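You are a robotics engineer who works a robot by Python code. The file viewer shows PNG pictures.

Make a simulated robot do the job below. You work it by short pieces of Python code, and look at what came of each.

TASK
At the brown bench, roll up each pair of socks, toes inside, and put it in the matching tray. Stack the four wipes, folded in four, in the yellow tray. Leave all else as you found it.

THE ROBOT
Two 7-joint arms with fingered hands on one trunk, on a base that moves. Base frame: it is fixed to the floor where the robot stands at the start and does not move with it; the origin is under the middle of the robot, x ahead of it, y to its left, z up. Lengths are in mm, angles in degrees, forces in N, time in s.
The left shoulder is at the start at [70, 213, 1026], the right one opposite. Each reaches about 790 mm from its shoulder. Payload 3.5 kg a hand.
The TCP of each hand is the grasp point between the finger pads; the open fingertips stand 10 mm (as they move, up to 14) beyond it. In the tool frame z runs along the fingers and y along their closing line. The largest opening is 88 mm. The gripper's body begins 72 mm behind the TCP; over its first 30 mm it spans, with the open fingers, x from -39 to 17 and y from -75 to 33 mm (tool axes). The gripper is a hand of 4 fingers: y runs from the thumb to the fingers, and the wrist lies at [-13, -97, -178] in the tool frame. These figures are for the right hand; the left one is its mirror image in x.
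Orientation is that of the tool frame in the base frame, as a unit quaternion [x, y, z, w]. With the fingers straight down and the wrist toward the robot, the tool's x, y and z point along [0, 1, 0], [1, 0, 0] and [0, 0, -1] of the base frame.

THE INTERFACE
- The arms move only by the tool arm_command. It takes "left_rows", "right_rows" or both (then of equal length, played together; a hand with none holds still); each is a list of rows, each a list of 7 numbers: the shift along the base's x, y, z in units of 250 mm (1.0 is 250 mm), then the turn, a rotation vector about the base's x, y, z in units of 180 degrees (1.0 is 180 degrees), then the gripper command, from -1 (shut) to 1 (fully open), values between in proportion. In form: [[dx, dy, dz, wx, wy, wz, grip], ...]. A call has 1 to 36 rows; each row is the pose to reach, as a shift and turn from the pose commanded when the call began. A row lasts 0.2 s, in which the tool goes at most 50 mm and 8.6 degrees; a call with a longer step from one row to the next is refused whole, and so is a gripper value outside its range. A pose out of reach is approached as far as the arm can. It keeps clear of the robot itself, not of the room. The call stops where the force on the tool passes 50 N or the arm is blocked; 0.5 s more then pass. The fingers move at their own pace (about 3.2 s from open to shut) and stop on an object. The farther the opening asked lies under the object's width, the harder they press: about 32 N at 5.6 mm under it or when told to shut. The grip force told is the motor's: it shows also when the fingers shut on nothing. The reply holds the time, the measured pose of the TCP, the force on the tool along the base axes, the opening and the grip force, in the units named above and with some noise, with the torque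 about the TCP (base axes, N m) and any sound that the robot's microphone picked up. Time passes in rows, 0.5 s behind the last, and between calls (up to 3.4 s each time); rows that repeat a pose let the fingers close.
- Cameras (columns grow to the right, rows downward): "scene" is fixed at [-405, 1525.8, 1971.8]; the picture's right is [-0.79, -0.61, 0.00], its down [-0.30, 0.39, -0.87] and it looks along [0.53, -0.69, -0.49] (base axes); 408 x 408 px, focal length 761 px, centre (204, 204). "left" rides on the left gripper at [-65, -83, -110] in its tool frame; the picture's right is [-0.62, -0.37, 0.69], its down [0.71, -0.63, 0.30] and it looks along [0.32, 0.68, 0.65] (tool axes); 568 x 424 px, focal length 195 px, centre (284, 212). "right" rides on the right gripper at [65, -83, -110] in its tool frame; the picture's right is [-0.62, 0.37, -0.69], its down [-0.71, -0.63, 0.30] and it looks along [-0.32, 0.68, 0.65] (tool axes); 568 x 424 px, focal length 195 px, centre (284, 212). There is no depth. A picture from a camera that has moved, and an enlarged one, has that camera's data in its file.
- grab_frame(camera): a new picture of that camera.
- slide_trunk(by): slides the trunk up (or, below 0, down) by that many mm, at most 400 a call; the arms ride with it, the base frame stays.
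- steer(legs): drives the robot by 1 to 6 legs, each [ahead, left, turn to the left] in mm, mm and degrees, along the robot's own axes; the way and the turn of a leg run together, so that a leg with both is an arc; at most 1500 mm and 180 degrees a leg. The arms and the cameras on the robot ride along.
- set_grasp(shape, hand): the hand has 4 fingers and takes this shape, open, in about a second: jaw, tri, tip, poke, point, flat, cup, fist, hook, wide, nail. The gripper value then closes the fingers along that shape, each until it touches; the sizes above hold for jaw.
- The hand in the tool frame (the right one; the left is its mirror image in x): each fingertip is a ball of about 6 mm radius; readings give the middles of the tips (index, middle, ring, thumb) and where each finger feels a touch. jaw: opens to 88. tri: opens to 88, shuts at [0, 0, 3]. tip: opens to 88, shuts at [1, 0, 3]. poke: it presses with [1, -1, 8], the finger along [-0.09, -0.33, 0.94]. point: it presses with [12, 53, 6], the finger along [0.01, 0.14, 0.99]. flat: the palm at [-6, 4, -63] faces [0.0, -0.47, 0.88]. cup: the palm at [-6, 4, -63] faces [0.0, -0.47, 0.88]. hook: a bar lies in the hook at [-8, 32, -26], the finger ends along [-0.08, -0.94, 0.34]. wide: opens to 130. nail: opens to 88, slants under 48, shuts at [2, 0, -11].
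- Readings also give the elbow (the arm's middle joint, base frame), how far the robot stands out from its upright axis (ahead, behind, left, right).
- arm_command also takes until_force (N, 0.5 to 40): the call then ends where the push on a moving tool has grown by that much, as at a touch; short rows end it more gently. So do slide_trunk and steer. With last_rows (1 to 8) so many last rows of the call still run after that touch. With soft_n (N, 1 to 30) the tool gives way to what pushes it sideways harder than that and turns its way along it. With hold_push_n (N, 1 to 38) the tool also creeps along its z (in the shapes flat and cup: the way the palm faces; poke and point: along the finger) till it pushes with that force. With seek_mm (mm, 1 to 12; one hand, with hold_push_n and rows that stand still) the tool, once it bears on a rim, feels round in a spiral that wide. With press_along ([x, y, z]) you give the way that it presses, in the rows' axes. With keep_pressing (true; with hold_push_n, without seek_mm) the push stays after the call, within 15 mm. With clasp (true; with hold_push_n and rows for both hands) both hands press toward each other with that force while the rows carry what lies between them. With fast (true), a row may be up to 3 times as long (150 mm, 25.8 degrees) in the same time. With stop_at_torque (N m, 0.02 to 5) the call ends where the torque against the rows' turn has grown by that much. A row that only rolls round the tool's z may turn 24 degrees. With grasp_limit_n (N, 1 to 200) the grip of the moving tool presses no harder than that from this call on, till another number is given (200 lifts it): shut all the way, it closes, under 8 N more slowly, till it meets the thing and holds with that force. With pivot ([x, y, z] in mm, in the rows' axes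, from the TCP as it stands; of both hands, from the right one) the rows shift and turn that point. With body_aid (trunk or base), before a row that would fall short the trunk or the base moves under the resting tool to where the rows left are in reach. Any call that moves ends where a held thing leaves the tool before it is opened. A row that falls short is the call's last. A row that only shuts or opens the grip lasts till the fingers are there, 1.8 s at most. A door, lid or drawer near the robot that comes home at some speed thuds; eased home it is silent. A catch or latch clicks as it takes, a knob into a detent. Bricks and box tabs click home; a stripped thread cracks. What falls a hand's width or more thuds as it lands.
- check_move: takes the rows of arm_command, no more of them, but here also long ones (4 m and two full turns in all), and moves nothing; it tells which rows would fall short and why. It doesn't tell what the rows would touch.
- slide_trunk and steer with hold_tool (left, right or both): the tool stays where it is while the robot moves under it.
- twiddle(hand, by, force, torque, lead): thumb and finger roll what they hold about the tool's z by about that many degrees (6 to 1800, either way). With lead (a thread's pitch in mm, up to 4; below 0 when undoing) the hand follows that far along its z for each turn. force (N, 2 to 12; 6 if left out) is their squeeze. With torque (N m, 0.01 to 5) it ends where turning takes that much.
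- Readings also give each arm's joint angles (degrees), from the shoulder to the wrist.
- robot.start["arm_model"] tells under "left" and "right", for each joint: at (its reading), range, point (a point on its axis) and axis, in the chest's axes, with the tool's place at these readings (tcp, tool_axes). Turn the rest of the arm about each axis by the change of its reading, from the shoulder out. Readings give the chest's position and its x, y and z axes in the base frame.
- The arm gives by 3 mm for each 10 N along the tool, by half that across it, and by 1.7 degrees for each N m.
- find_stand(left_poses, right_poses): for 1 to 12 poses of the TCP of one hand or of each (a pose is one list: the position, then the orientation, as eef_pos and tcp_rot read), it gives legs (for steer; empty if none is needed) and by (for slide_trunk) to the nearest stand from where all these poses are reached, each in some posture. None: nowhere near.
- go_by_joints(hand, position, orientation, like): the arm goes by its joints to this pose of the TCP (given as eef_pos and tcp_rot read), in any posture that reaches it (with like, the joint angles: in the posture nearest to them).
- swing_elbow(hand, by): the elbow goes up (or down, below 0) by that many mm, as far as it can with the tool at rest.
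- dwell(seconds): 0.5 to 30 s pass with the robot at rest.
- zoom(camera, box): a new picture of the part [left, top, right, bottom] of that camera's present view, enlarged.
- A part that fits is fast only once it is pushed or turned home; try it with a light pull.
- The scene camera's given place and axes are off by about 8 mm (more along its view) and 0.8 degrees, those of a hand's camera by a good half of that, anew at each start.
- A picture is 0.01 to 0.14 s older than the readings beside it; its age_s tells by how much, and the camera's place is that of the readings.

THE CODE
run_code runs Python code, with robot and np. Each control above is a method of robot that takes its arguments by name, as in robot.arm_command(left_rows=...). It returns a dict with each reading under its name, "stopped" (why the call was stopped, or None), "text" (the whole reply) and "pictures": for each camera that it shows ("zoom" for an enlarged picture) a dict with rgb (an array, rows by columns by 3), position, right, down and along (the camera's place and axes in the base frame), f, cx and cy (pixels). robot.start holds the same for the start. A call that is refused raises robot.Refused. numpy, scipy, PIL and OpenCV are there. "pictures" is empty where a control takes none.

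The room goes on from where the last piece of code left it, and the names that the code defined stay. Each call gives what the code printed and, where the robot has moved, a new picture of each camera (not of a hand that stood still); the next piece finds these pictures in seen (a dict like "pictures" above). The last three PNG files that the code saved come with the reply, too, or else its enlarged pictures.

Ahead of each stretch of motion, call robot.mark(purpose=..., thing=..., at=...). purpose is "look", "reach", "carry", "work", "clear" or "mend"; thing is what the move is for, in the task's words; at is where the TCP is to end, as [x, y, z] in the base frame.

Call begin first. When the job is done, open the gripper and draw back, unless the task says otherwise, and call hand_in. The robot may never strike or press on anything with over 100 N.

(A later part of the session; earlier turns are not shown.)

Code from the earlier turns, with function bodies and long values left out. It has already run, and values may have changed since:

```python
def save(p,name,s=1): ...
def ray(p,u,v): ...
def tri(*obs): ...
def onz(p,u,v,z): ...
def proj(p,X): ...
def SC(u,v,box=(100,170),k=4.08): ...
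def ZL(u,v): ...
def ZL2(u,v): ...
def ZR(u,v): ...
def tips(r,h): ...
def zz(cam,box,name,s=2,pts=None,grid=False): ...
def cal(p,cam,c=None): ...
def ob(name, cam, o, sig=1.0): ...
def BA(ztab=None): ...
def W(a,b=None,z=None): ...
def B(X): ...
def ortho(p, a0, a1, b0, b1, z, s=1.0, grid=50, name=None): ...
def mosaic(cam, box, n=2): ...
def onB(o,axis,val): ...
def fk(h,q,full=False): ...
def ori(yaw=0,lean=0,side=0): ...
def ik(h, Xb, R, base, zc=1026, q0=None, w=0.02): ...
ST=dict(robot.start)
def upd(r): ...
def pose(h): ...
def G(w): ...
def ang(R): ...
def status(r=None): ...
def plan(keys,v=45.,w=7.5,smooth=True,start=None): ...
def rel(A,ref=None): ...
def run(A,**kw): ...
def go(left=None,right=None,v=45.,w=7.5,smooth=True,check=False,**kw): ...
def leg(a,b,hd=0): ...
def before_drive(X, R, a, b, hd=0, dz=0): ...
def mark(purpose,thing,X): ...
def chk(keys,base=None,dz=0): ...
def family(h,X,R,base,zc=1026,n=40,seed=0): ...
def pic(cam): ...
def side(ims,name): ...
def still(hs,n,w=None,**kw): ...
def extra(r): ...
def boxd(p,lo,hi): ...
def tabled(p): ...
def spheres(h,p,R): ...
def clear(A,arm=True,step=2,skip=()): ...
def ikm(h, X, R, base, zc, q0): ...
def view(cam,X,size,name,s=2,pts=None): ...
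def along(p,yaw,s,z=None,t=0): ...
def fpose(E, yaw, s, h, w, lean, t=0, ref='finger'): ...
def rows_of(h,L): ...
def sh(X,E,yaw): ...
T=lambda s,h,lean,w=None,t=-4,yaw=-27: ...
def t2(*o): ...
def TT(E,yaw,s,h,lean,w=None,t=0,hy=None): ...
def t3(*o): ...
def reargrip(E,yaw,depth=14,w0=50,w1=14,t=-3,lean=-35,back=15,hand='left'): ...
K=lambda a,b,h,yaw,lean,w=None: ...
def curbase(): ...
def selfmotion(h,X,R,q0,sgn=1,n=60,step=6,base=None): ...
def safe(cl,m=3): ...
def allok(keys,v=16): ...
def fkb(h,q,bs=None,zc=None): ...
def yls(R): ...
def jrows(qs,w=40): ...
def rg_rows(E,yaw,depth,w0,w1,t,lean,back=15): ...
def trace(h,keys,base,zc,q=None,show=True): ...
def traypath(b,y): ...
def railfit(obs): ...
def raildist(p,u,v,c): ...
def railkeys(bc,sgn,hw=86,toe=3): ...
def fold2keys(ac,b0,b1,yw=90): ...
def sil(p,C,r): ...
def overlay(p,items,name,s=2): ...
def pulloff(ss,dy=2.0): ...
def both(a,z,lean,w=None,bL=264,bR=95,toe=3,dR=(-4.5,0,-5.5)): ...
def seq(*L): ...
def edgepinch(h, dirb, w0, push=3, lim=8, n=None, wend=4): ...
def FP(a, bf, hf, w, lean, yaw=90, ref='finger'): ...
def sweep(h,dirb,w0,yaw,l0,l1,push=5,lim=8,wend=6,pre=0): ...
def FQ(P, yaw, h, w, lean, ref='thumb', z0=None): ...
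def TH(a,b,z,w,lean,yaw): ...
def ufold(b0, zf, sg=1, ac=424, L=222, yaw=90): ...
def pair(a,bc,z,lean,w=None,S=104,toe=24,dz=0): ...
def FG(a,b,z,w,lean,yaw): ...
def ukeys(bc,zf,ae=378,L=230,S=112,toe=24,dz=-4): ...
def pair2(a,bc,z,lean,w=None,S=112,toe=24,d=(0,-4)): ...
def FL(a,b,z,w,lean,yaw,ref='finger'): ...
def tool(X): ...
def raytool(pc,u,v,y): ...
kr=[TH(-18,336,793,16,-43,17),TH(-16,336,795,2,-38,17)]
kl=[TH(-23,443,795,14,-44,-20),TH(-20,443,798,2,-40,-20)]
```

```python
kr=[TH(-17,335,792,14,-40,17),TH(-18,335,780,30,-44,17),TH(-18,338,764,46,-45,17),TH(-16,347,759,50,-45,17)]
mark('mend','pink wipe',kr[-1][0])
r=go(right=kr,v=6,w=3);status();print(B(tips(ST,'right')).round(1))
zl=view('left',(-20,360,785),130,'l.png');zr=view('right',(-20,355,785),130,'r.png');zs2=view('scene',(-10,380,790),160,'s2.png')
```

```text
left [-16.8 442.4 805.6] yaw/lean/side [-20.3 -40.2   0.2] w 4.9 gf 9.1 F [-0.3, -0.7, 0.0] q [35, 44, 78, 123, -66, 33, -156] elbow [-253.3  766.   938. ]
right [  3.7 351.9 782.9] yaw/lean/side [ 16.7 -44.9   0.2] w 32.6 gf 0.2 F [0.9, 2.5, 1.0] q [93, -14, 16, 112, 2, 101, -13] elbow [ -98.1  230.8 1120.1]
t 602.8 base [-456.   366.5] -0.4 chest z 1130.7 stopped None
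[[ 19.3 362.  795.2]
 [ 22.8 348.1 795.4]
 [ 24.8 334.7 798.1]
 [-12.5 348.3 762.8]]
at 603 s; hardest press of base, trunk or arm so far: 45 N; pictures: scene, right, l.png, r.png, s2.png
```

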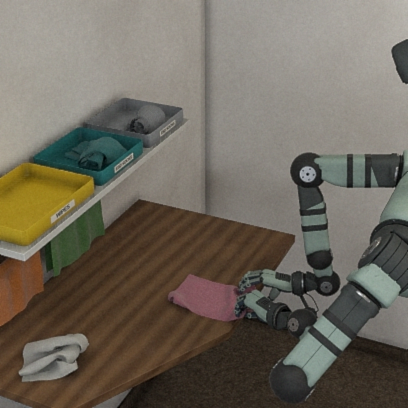

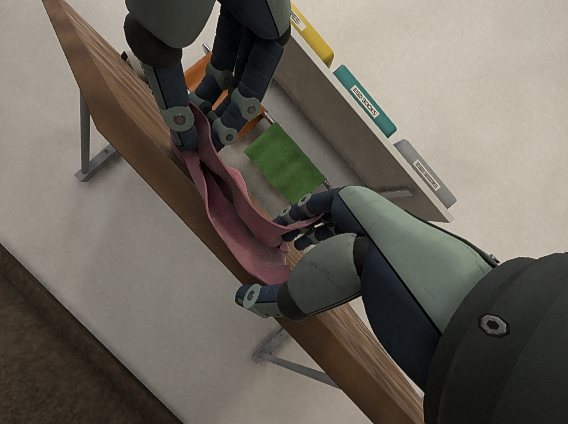

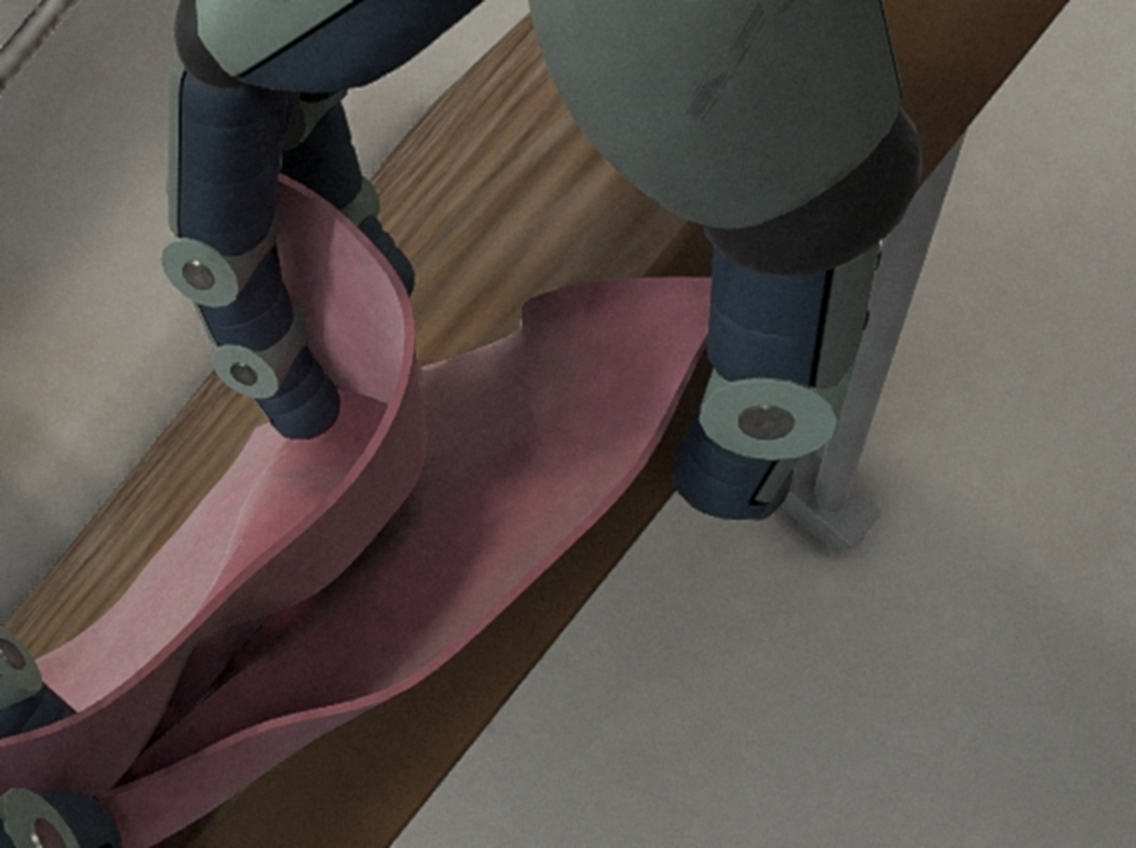

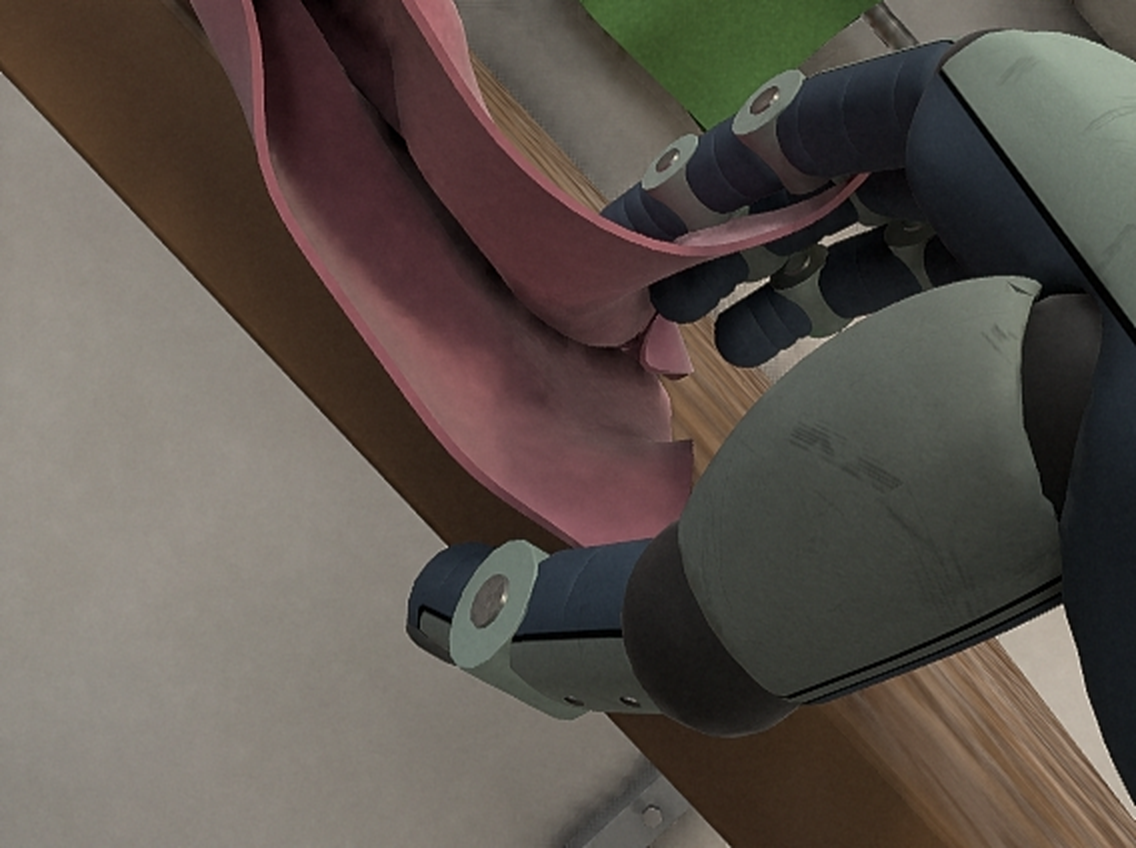

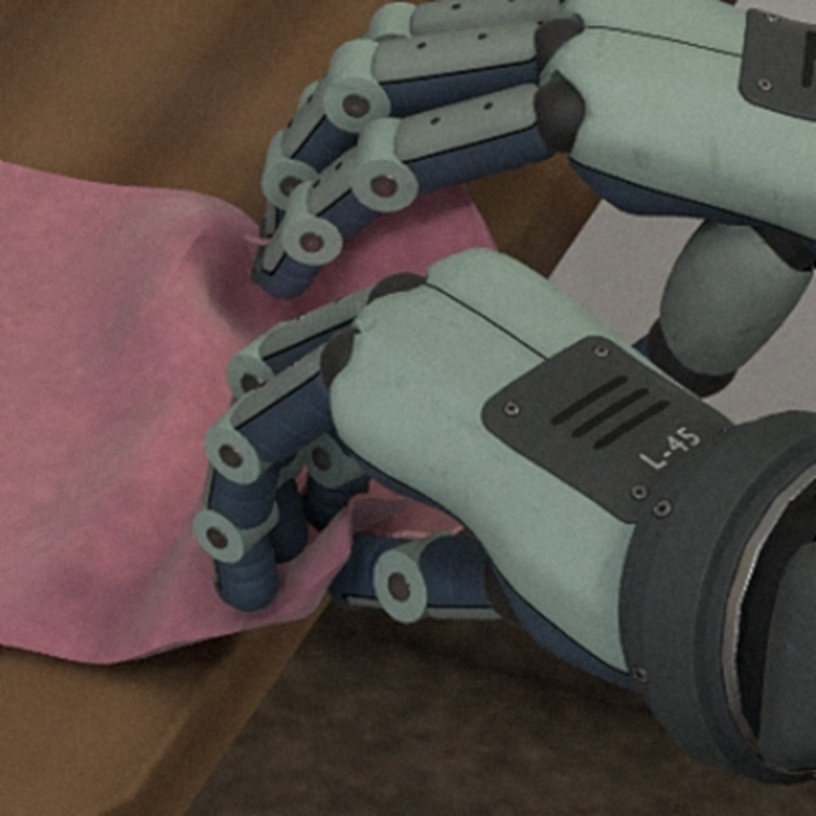

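```python
p,R=pose('right');T=B(tips(ST,'right'));print(T.round(1))
C,e=t3((zl,283,177),(zr,866,177));print('B corner',C,e,np.linalg.norm(C-T[0]))
C2,e=t3((zl,405,385),(zr,640,238));print('B edge',C2,e,np.linalg.norm(C2-T[0]))
print('A hem',t3((zl,527,300),(zr,692,441)),'A edge',t3((zl,640,460),(zr,475,475)),t3((zl,705,335),(zr,575,543)),t3((zl,410,680),(zr,272,190)))
print('left thumb',t3((zl,85,820),(zr,190,0)))
```

```text
[[ 19.3 362.  795.2]
 [ 22.8 348.1 795.4]
 [ 24.8 334.7 798.1]
 [-12.5 348.3 762.8]]
B corner [  1.3 350.2 834.2] [0.5, 0.5] 44.54480890070133
B edge [-11.3 366.3 804.5] [1.4, 1.4] 32.26980012333512
A hem (array([  9.5, 335.9, 791.3]), [0.9, 0.9]) A edge (array([-20.8, 358.2, 774.2]), [1.1, 1.1]) (array([-30.8, 346.7, 781.3]), [1.9, 1.9]) (array([-18.8, 399.1, 778.6]), [1.2, 1.2])
left thumb (array([ 41.9, 444.4, 779.1]), [6.8, 6.8])
at 603 s; hardest press of base, trunk or arm so far: 45 N; pictures: none, as the robot has not moved
```

```python
ks=[TH(-10,344,770,32,-44,17),TH(-9,341,777,24,-38,17),TH(-9,341,778,18,-29,17)]
mark('mend','pink wipe',ks[-1][0])
r=go(right=ks,v=4,w=3);status();print(B(tips(ST,'right')).round(1))
zl=view('left',(-10,355,795),110,'l.png');zr=view('right',(-5,350,795),110,'r.png')
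```

```text
left [-17.  442.1 805.6] yaw/lean/side [-20.3 -40.2   0.2] w 4.9 gf 9.2 F [-0.3, -0.7, -0.4] q [35, 44, 78, 123, -66, 33, -156] elbow [-253.9  766.3  938. ]
right [  1.3 344.5 788.4] yaw/lean/side [ 17.2 -28.8  -0.1] w 14.9 gf 2.4 F [0.8, 2.2, 0.8] q [101, -1, 26, 119, 4, 81, -24] elbow [ -88.9  169.2 1161.1]
t 605.0 base [-456.1  366.6] -0.4 chest z 1130.7 stopped None
[[  7.8 352.5 791.6]
 [ 13.7 339.6 792.7]
 [ 15.5 324.2 791.4]
 [ -5.9 343.7 782.7]]
at 605 s; hardest press of base, trunk or arm so far: 45 N; pictures: scene, right, l.png, r.png
```

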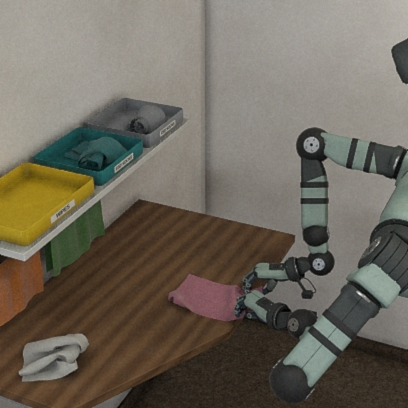

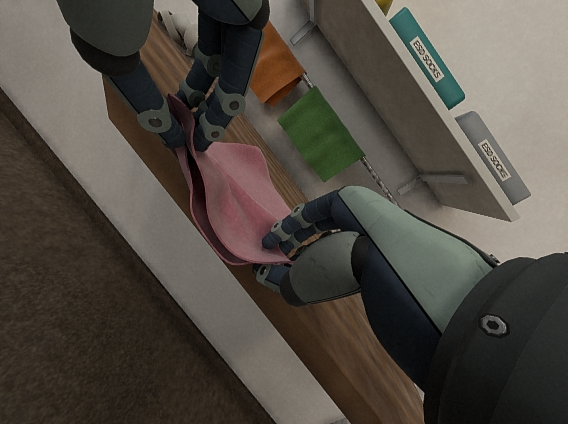

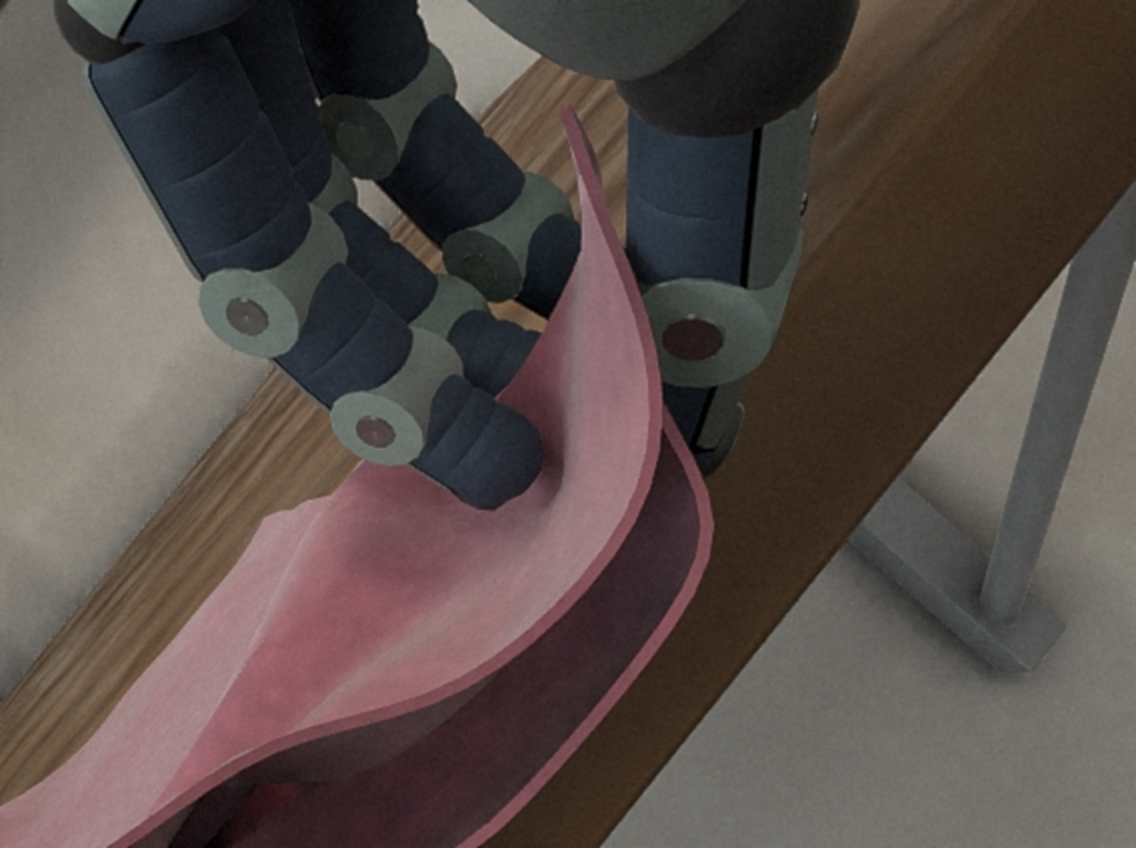

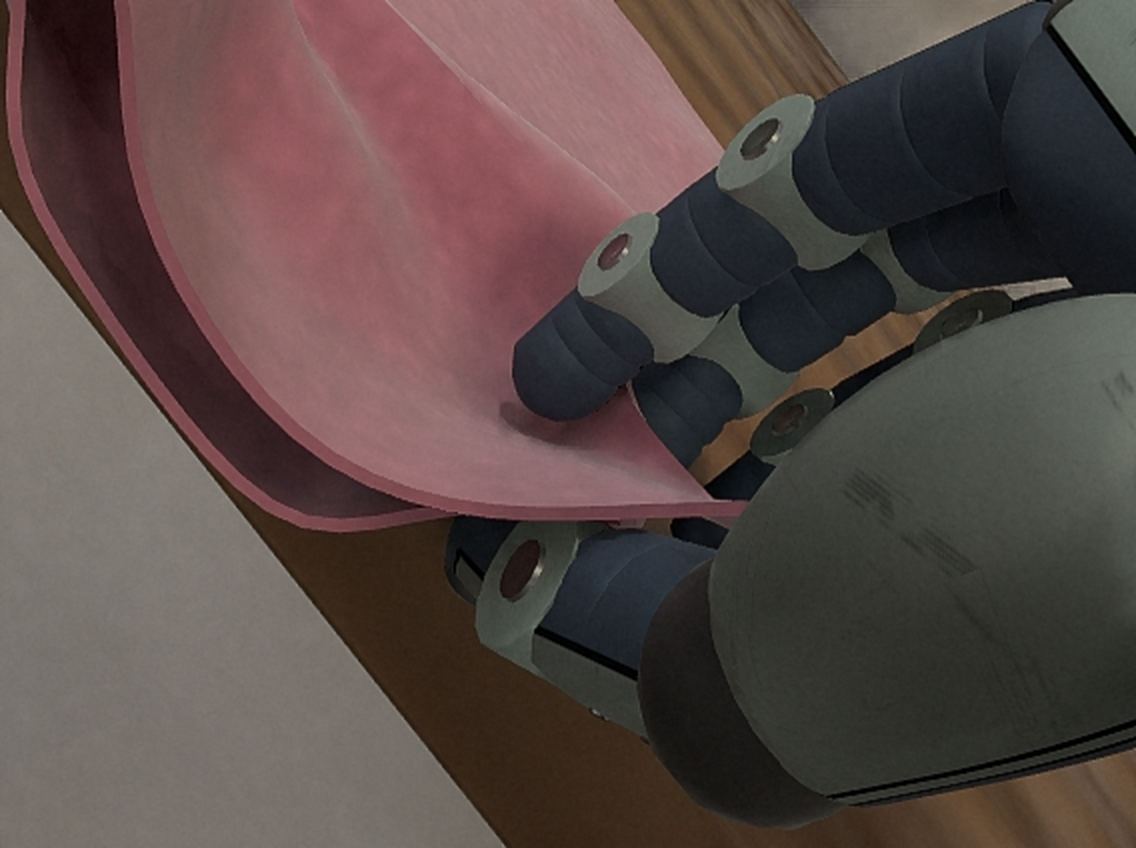

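```python
pL,RL=pose('left');XL=B(pL)
kr=[TH(-7,343,780,18,-36,24),TH(-7,343,780,20,-32,38),FG(15,359,788.3,19,-20,40)]
kl=[(XL,ori(-25,-40)),(XL,ori(-31,-38)),(XL,ori(-33,-36))]
mark('mend','pink wipe',kr[-1][0])
if allok({'left':kl,'right':kr},v=5):
    r=go(left=kl,right=kr,v=5,w=5);status();print(B(tips(ST,'right')).round(1))
    zl=view('left',(-10,355,795),110,'l.png');zr=view('right',(-5,350,795),110,'r.png')
```

```text
NOT OK right hand would fall short: row 3, 4, 5 (row 3: joint 2, 5 at its end (1 is at the shoulder); short by 2.0 mm and 7.0 degrees; another posture of the arm reaches the last pose; with body_aid the robot looks for a place from which the rows are in reach) {'left': {}, 'right': {'IKerr': (5.6, 1)}}
at 605 s; hardest press of base, trunk or arm so far: 45 N; pictures: scene
```

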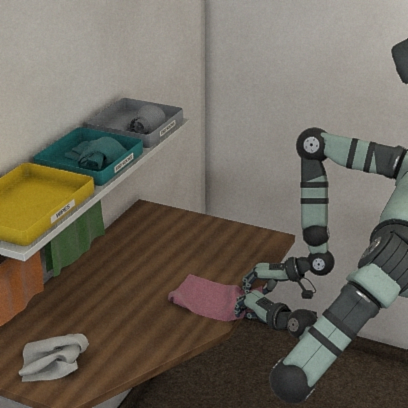

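```python
kr=[TH(-8,346,778,20,-36,19),TH(-8,351,779,20,-33,21),FG(15,360,788.6,19,-20,21)]
kl=[(XL,ori(-25,-40)),(XL,ori(-29,-38)),(XL,ori(-31,-36))]
mark('mend','pink wipe',kr[-1][0])
if allok({'left':kl,'right':kr},v=5):
    r=go(left=kl,right=kr,v=5,w=5);status();print(B(tips(ST,'right')).round(1))
    zl=view('left',(-10,355,795),110,'l.png');zr=view('right',(-5,350,795),110,'r.png')
```

```text
left [-16.8 442.5 805.3] yaw/lean/side [-31.  -36.1   0. ] w 4.9 gf 8.6 F [0.2, -0.8, -0.4] q [44, 54, 77, 125, -43, 31, -138] elbow [-248.1  799.7  982.9]
right [3.000e-01 3.542e+02 7.859e+02] yaw/lean/side [ 20.8 -19.9   0. ] w 19.3 gf 0.0 F [0.6, 1.9, 0.6] q [103, 3, 33, 119, 14, 67, -22] elbow [ -91.4  150.2 1175.9]
t 606.9 base [-456.   366.5] -0.4 chest z 1130.7 stopped None
[[ 13.7 364.3 788.4]
 [ 18.  351.  788.4]
 [ 22.7 338.  790.2]
 [-12.5 349.7 776.8]]
at 607 s; hardest press of base, trunk or arm so far: 45 N; pictures: scene, right, left, l.png, r.png
```

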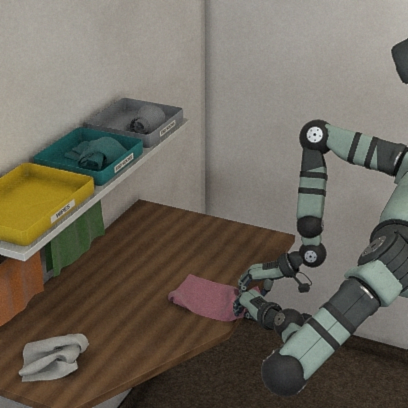

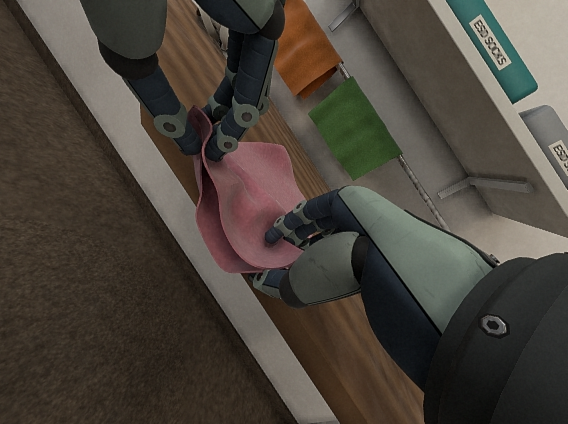

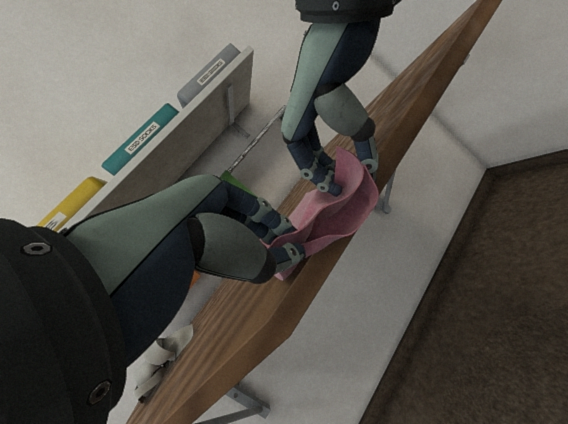

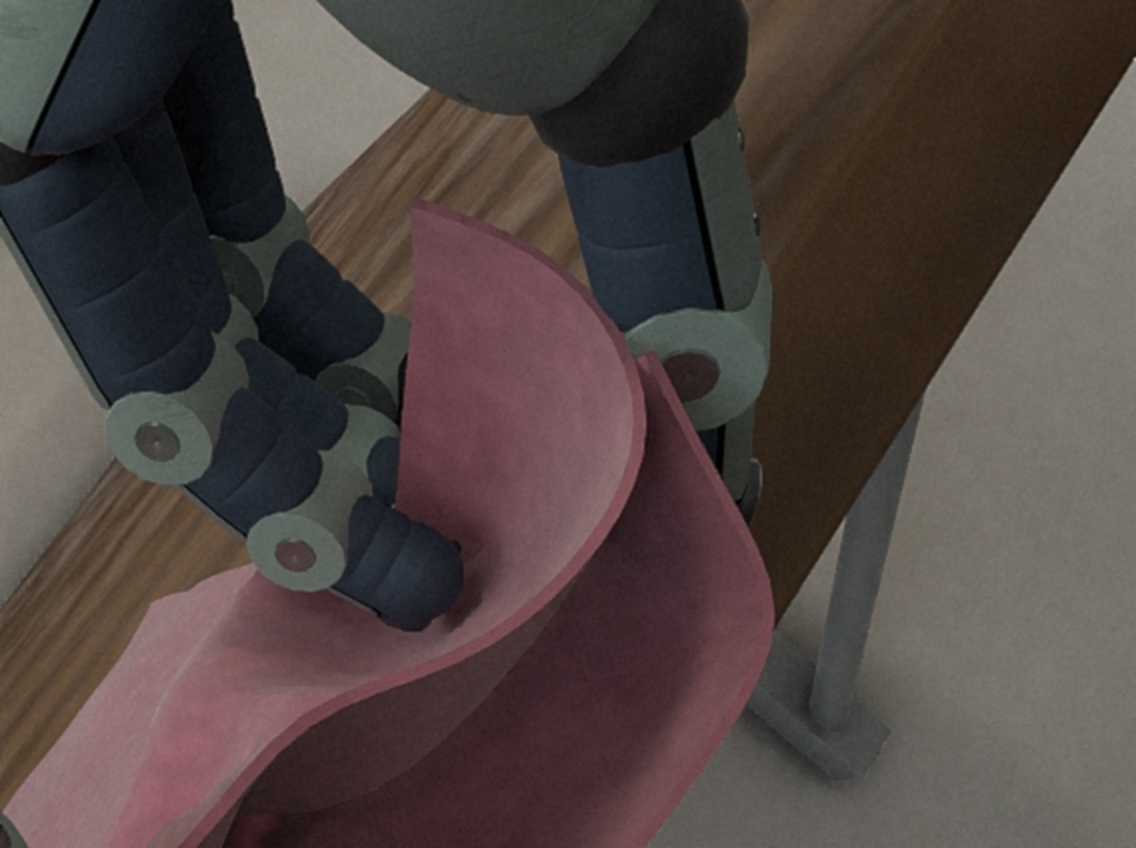

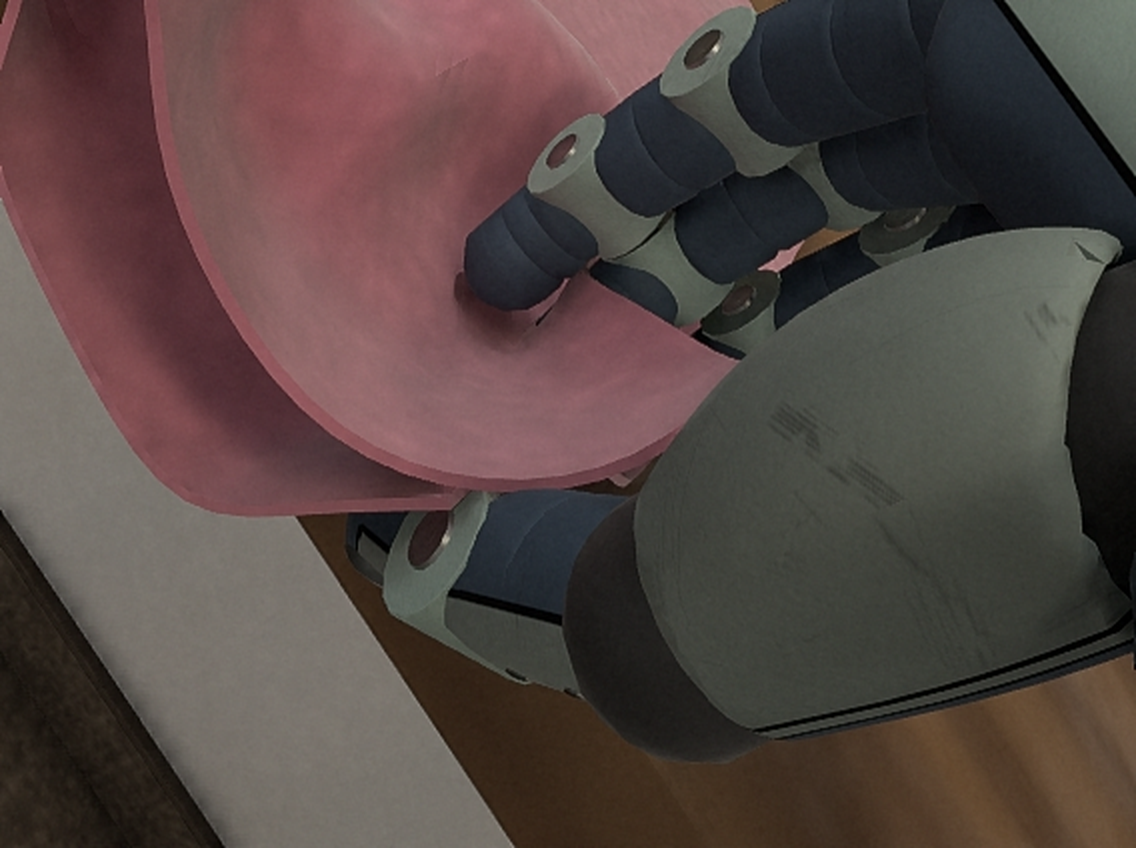

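```python
kr=[FG(18,355,796,34,-32,19),FG(22,338,799,46,-42,17),FG(24,318,800,54,-46,15),FG(24,304,801,62,-47,15)]
mark('mend','pink wipe',kr[-1][0])
if allok({'right':kr},v=7):
    r=go(right=kr,v=7,w=5);status();print(B(tips(ST,'right')).round(1))
    zl=view('left',(-10,350,785),150,'l.png');zr=view('right',(-5,360,785),170,'r.png');zs2=view('scene',(80,390,790),320,'s2.png')
```

```text
left [-16.8 442.6 805.2] yaw/lean/side [-31.  -36.1   0. ] w 4.9 gf 8.9 F [0.1, -0.7, -0.1] q [44, 54, 77, 125, -43, 31, -138] elbow [-248.1  799.7  982.9]
right [ -2.6 297.5 775.9] yaw/lean/side [ 15.3 -47.   -0.1] w 61.9 gf 0.0 F [0.8, 2.8, 0.8] q [91, -15, 6, 114, 0, 107, -5] elbow [ -98.1  230.8 1107.1]
t 609.8 base [-456.   366.5] -0.4 chest z 1130.7 stopped None
[[ 22.  309.7 800.2]
 [ 25.2 295.6 800.7]
 [ 27.9 281.9 802.8]
 [-25.  291.7 746.9]]
at 610 s; hardest press of base, trunk or arm so far: 45 N; pictures: scene, right, l.png, r.png, s2.png
```

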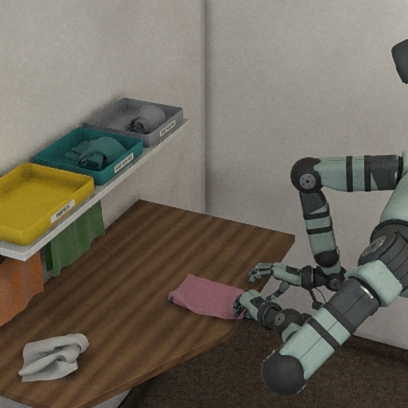

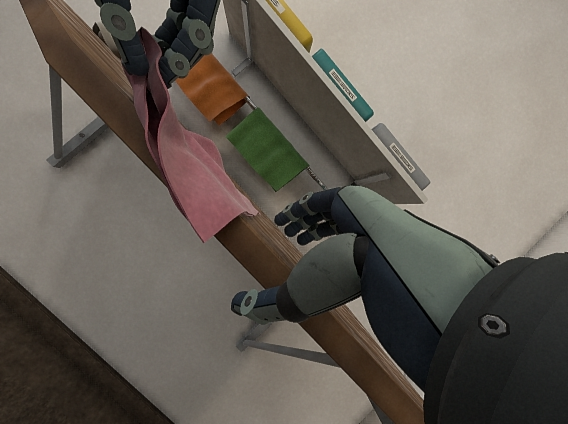

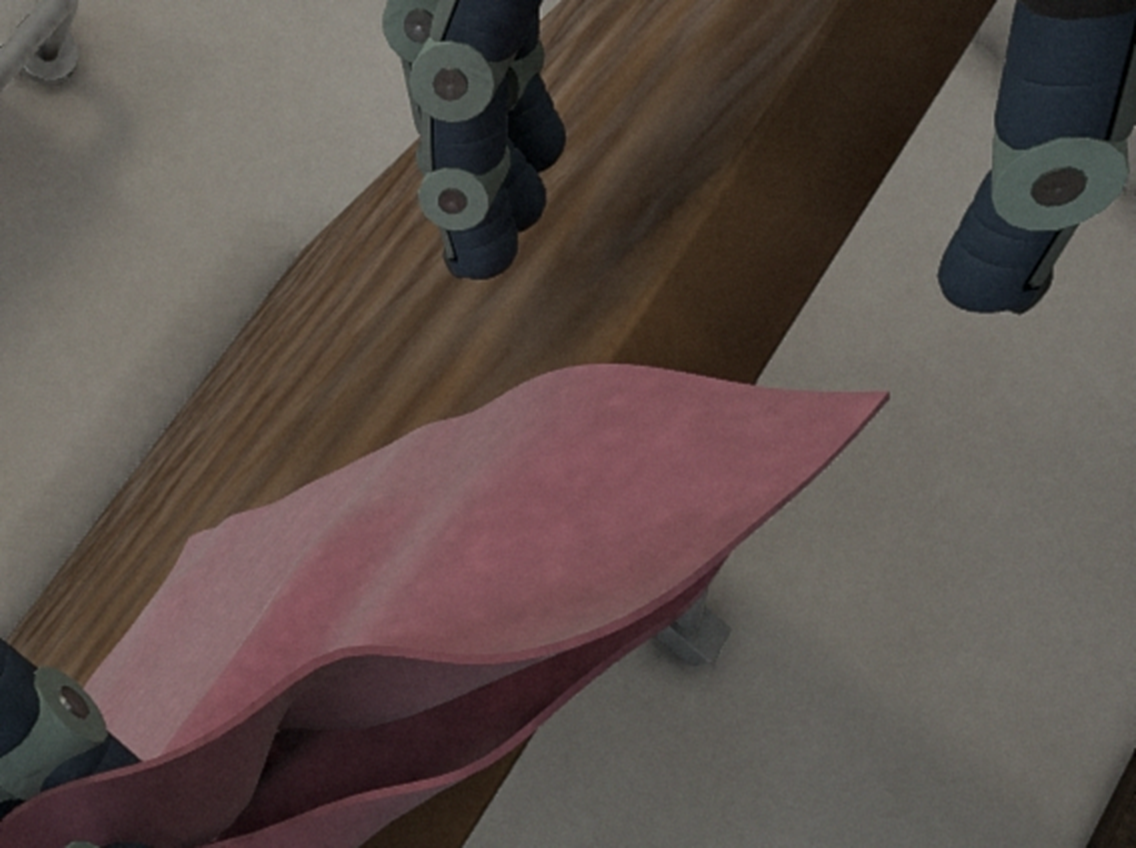

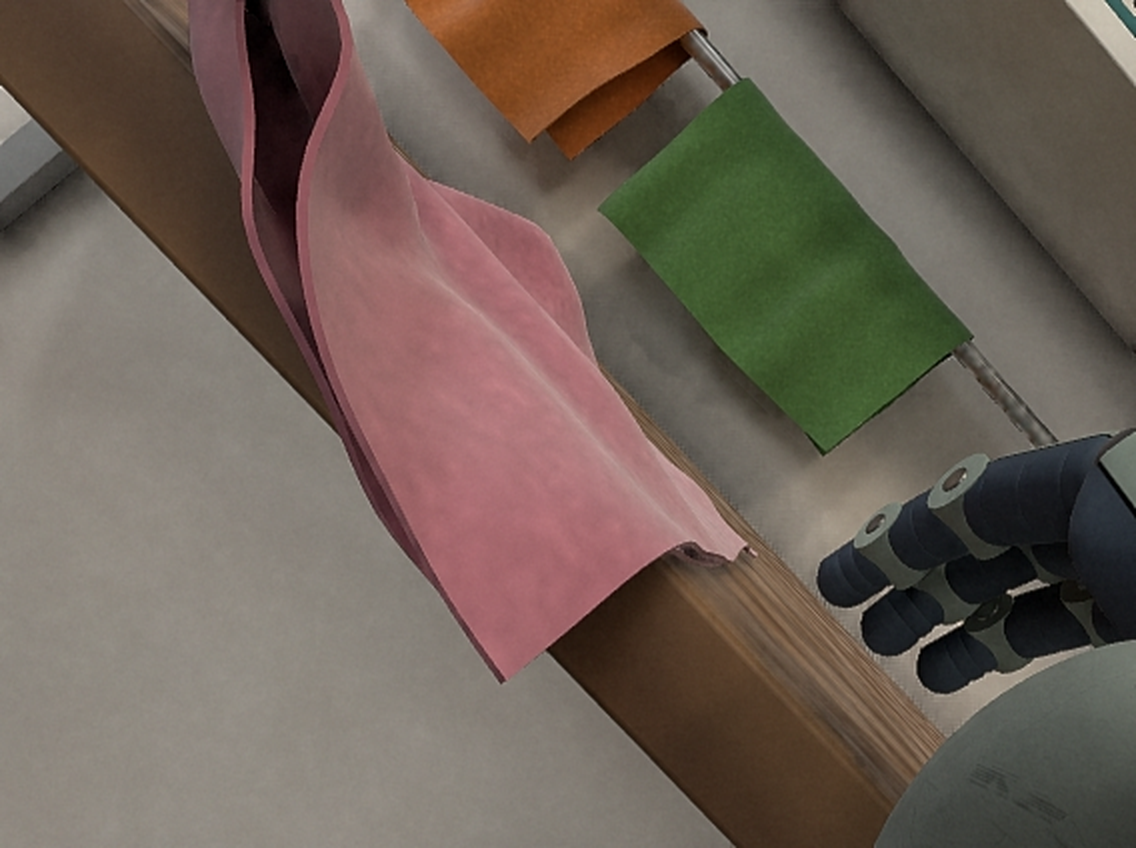

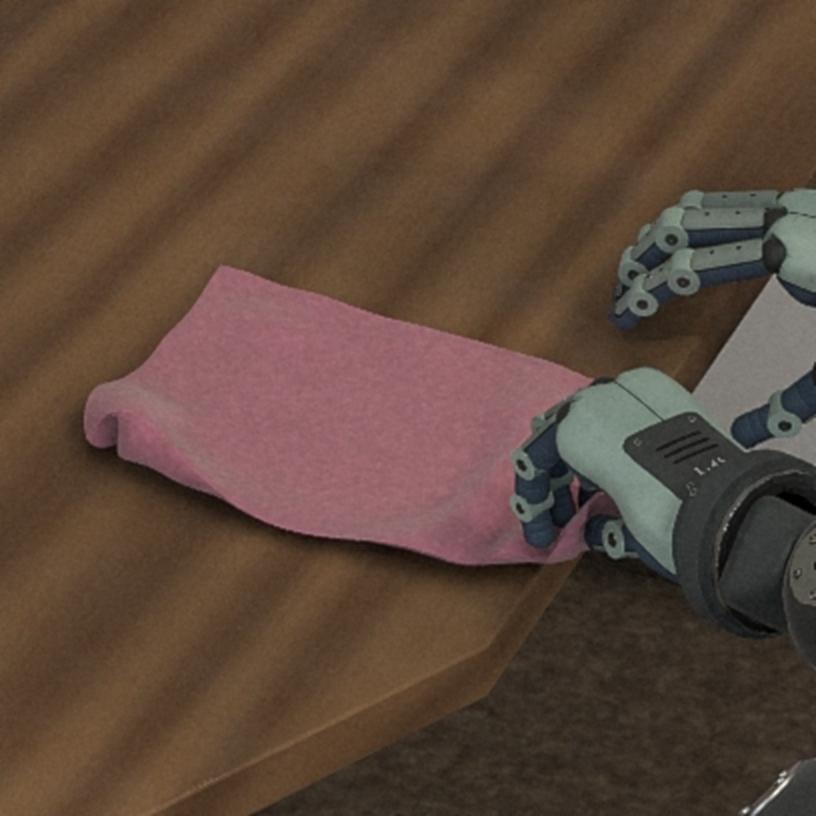

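```python
print('B corner',t3((zl,889,394),(zr,503,683)))
print('hem at edge',onB((zr,340,272),0,0),onB((zl,290,183),2,788),t3((zl,575,366),(zr,682,543)))
print('B edge',t3((zl,730,550),(zr,425,572)),t3((zl,640,612),(zr,375,487)))
for a in (-15,-22,-30): print(a,'A edge',onB((zr,192,262),0,a),onB((zl,350,297),0,a),onB((zr,175,230),0,a),onB((zl,300,340),0,a))
zr2=view('right',(-15,350,775),70,'r.png')
```

```text
B corner (array([-36.6, 334. , 761.5]), [0.6, 0.6])
hem at edge [  0.  335.  784.8] [ -8.1 339.8 788. ] (array([-6.000e-01,  3.347e+02,  7.855e+02]), [0.3, 0.3])
B edge (array([-19.4, 354.3, 758.4]), [0.7, 0.7]) (array([-15.6, 368.4, 761.4]), [1.8, 1.8])
-15 A edge [-15.  364.5 756.7] [-15.  359.6 756.7] [-15.  374.5 759.4] [-15.  379.9 762.8]
-22 A edge [-22.  362.4 759. ] [-22.  364.2 761.1] [-22.  371.9 761.5] [-22.  383.6 766.8]
-30 A edge [-30.  360.  761.5] [-30.  369.6 766. ] [-30.  368.9 764. ] [-30.  387.8 771.4]
at 610 s; hardest press of base, trunk or arm so far: 45 N; pictures: r.png
```

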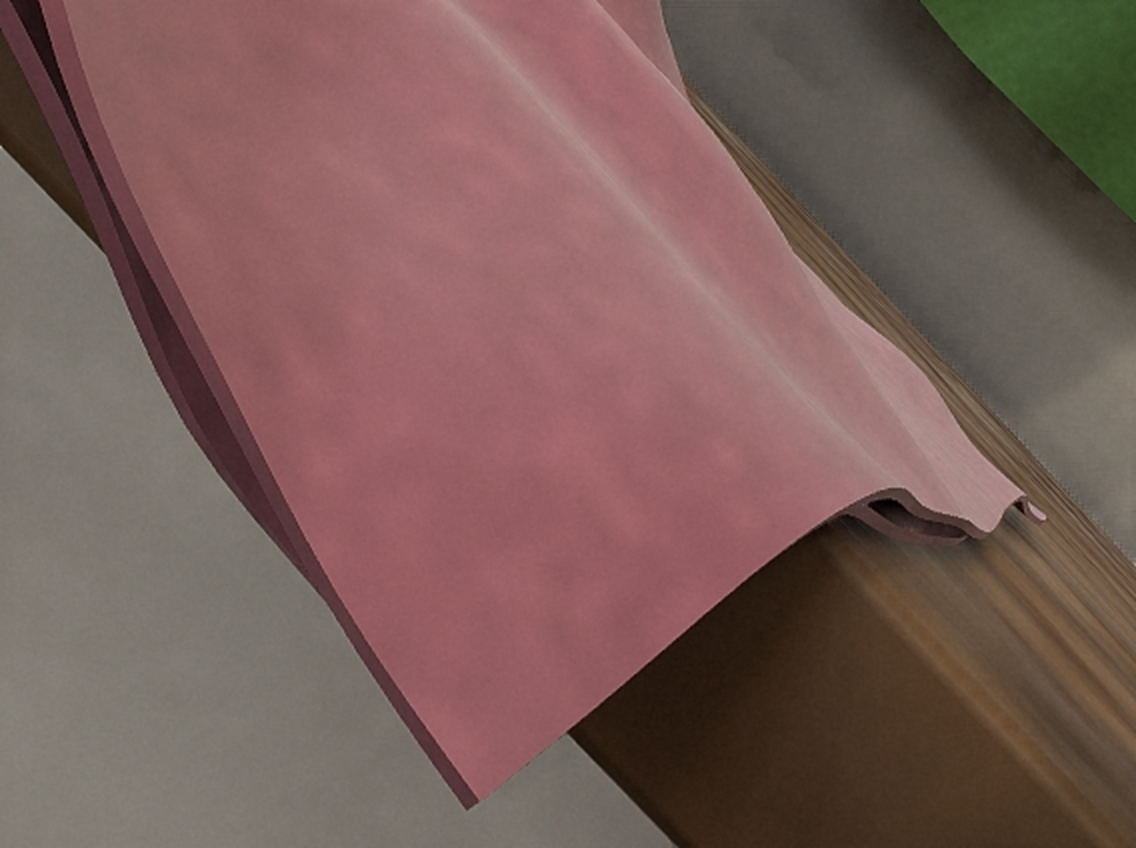

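```python
kr=[TH(-18,305,736,74,-47,16),TH(-10,335,734,78,-47,18),TH(-7.5,358,735,78,-47,19),TH(-9,358,750,64,-47,19),TH(-12,358,765,48,-46,19),TH(-14,358,778,36,-45,19),TH(-13,358,788,26,-44,19)]
mark('reach','pink wipe',kr[-1][0])
if allok({'right':kr},v=9):
    r=go(right=kr,v=[12,12,10,6,5,5,5],w=5);status();print(B(tips(ST,'right')).round(1))
    zl=view('left',(-15,360,790),120,'l.png');zr=view('right',(-15,360,790),110,'r.png')
```

```text
left [-16.8 442.6 805.2] yaw/lean/side [-31.  -36.1   0. ] w 4.9 gf 8.8 F [0.1, -0.8, -0.2] q [44, 54, 77, 125, -43, 31, -138] elbow [-248.1  799.7  982.9]
right [ -1.  361.7 803.8] yaw/lean/side [ 18.8 -44.4  -0.1] w 28.6 gf 2.3 F [0.5, 2.5, 0.9] q [98, -14, 17, 116, 1, 100, -14] elbow [ -99.5  234.3 1142.1]
t 613.3 base [-456.   366.5] -0.4 chest z 1130.7 stopped None
[[ 12.8 371.1 816.1]
 [ 17.3 358.4 814.9]
 [ 18.3 343.9 816.3]
 [-12.4 357.8 788.4]]
at 614 s; hardest press of base, trunk or arm so far: 45 N; pictures: scene, right, l.png, r.png
```

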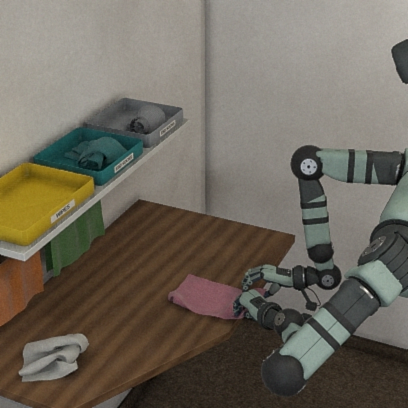

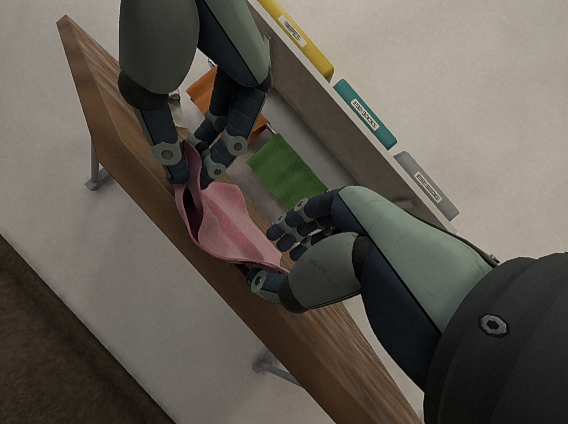

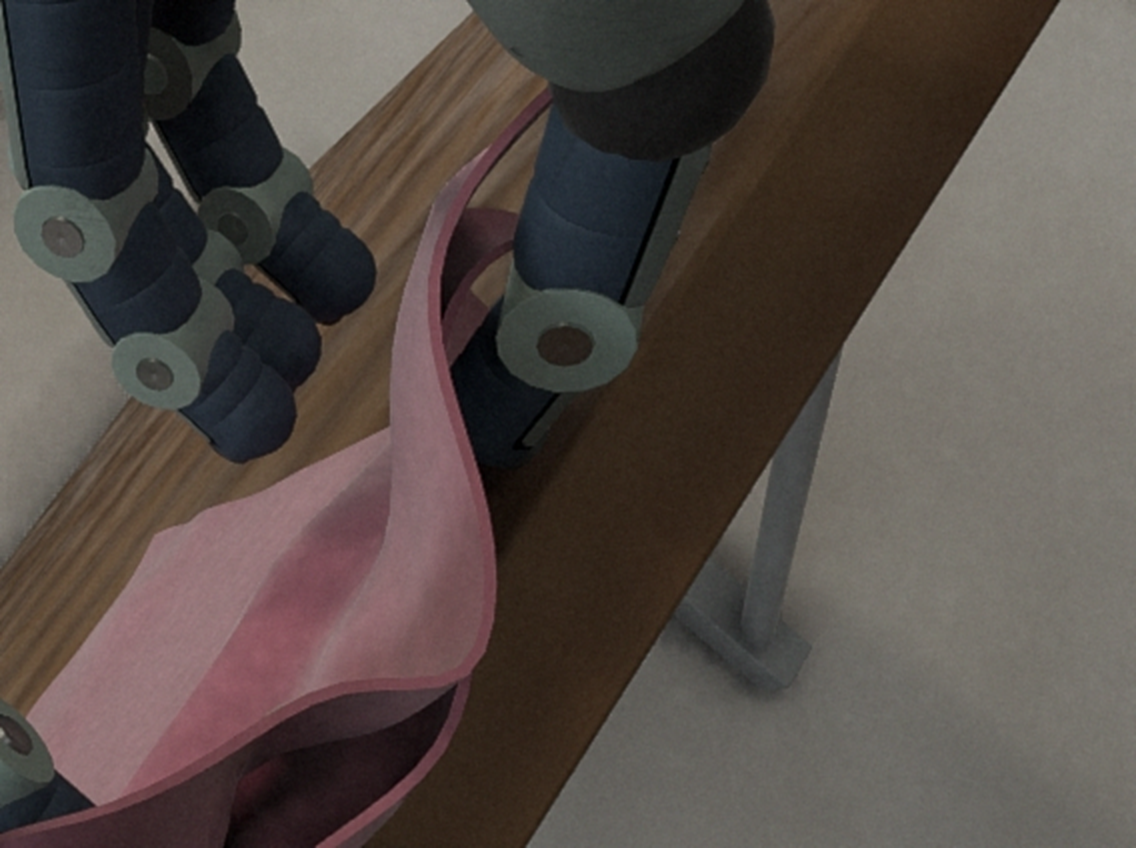

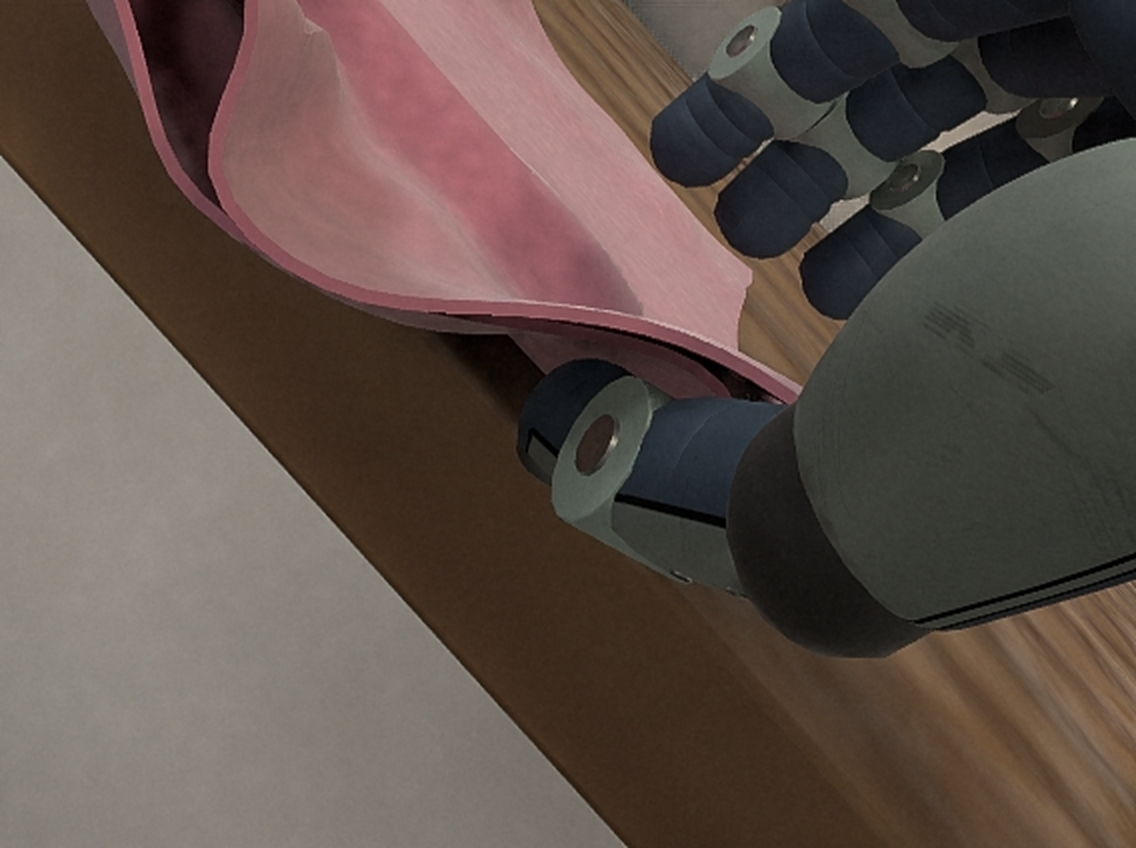

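```python
kr=[TH(-11,358,790,16,-38,19),TH(-9,358,792,2,-30,19)]
mark('reach','pink wipe',kr[-1][0])
r=go(right=kr,v=3,w=3,grasp_limit_n=7);r=still(['right'],2,0);status();print(ST['right_fingertips'])
zl=view('left',B(pose('right')[0]),90,'l.png');zr=view('right',B(pose('right')[0]),90,'r.png')
```

```text
left [-16.8 442.6 805.2] yaw/lean/side [-31.  -36.1   0. ] w 4.9 gf 9.4 F [0.0, -0.8, -0.3] q [44, 54, 77, 125, -43, 31, -138] elbow [-248.1  799.7  982.9]
right [ -4.3 359.4 798.4] yaw/lean/side [ 19.1 -30.1  -0. ] w 3.1 gf 6.8 F [0.6, 2.2, 0.7] q [102, -2, 27, 120, 3, 82, -25] elbow [ -90.2  177.6 1167. ]
t 616.6 base [-456.   366.5] -0.4 chest z 1130.7 stopped None
[[3.8, 6.1, 2.6], [-9.7, 4.1, 3.5], [-22.5, 0.4, 1.3], [0.0, -8.0, 1.9]]
at 617 s; hardest press of base, trunk or arm so far: 45 N; pictures: scene, right, l.png, r.png
```

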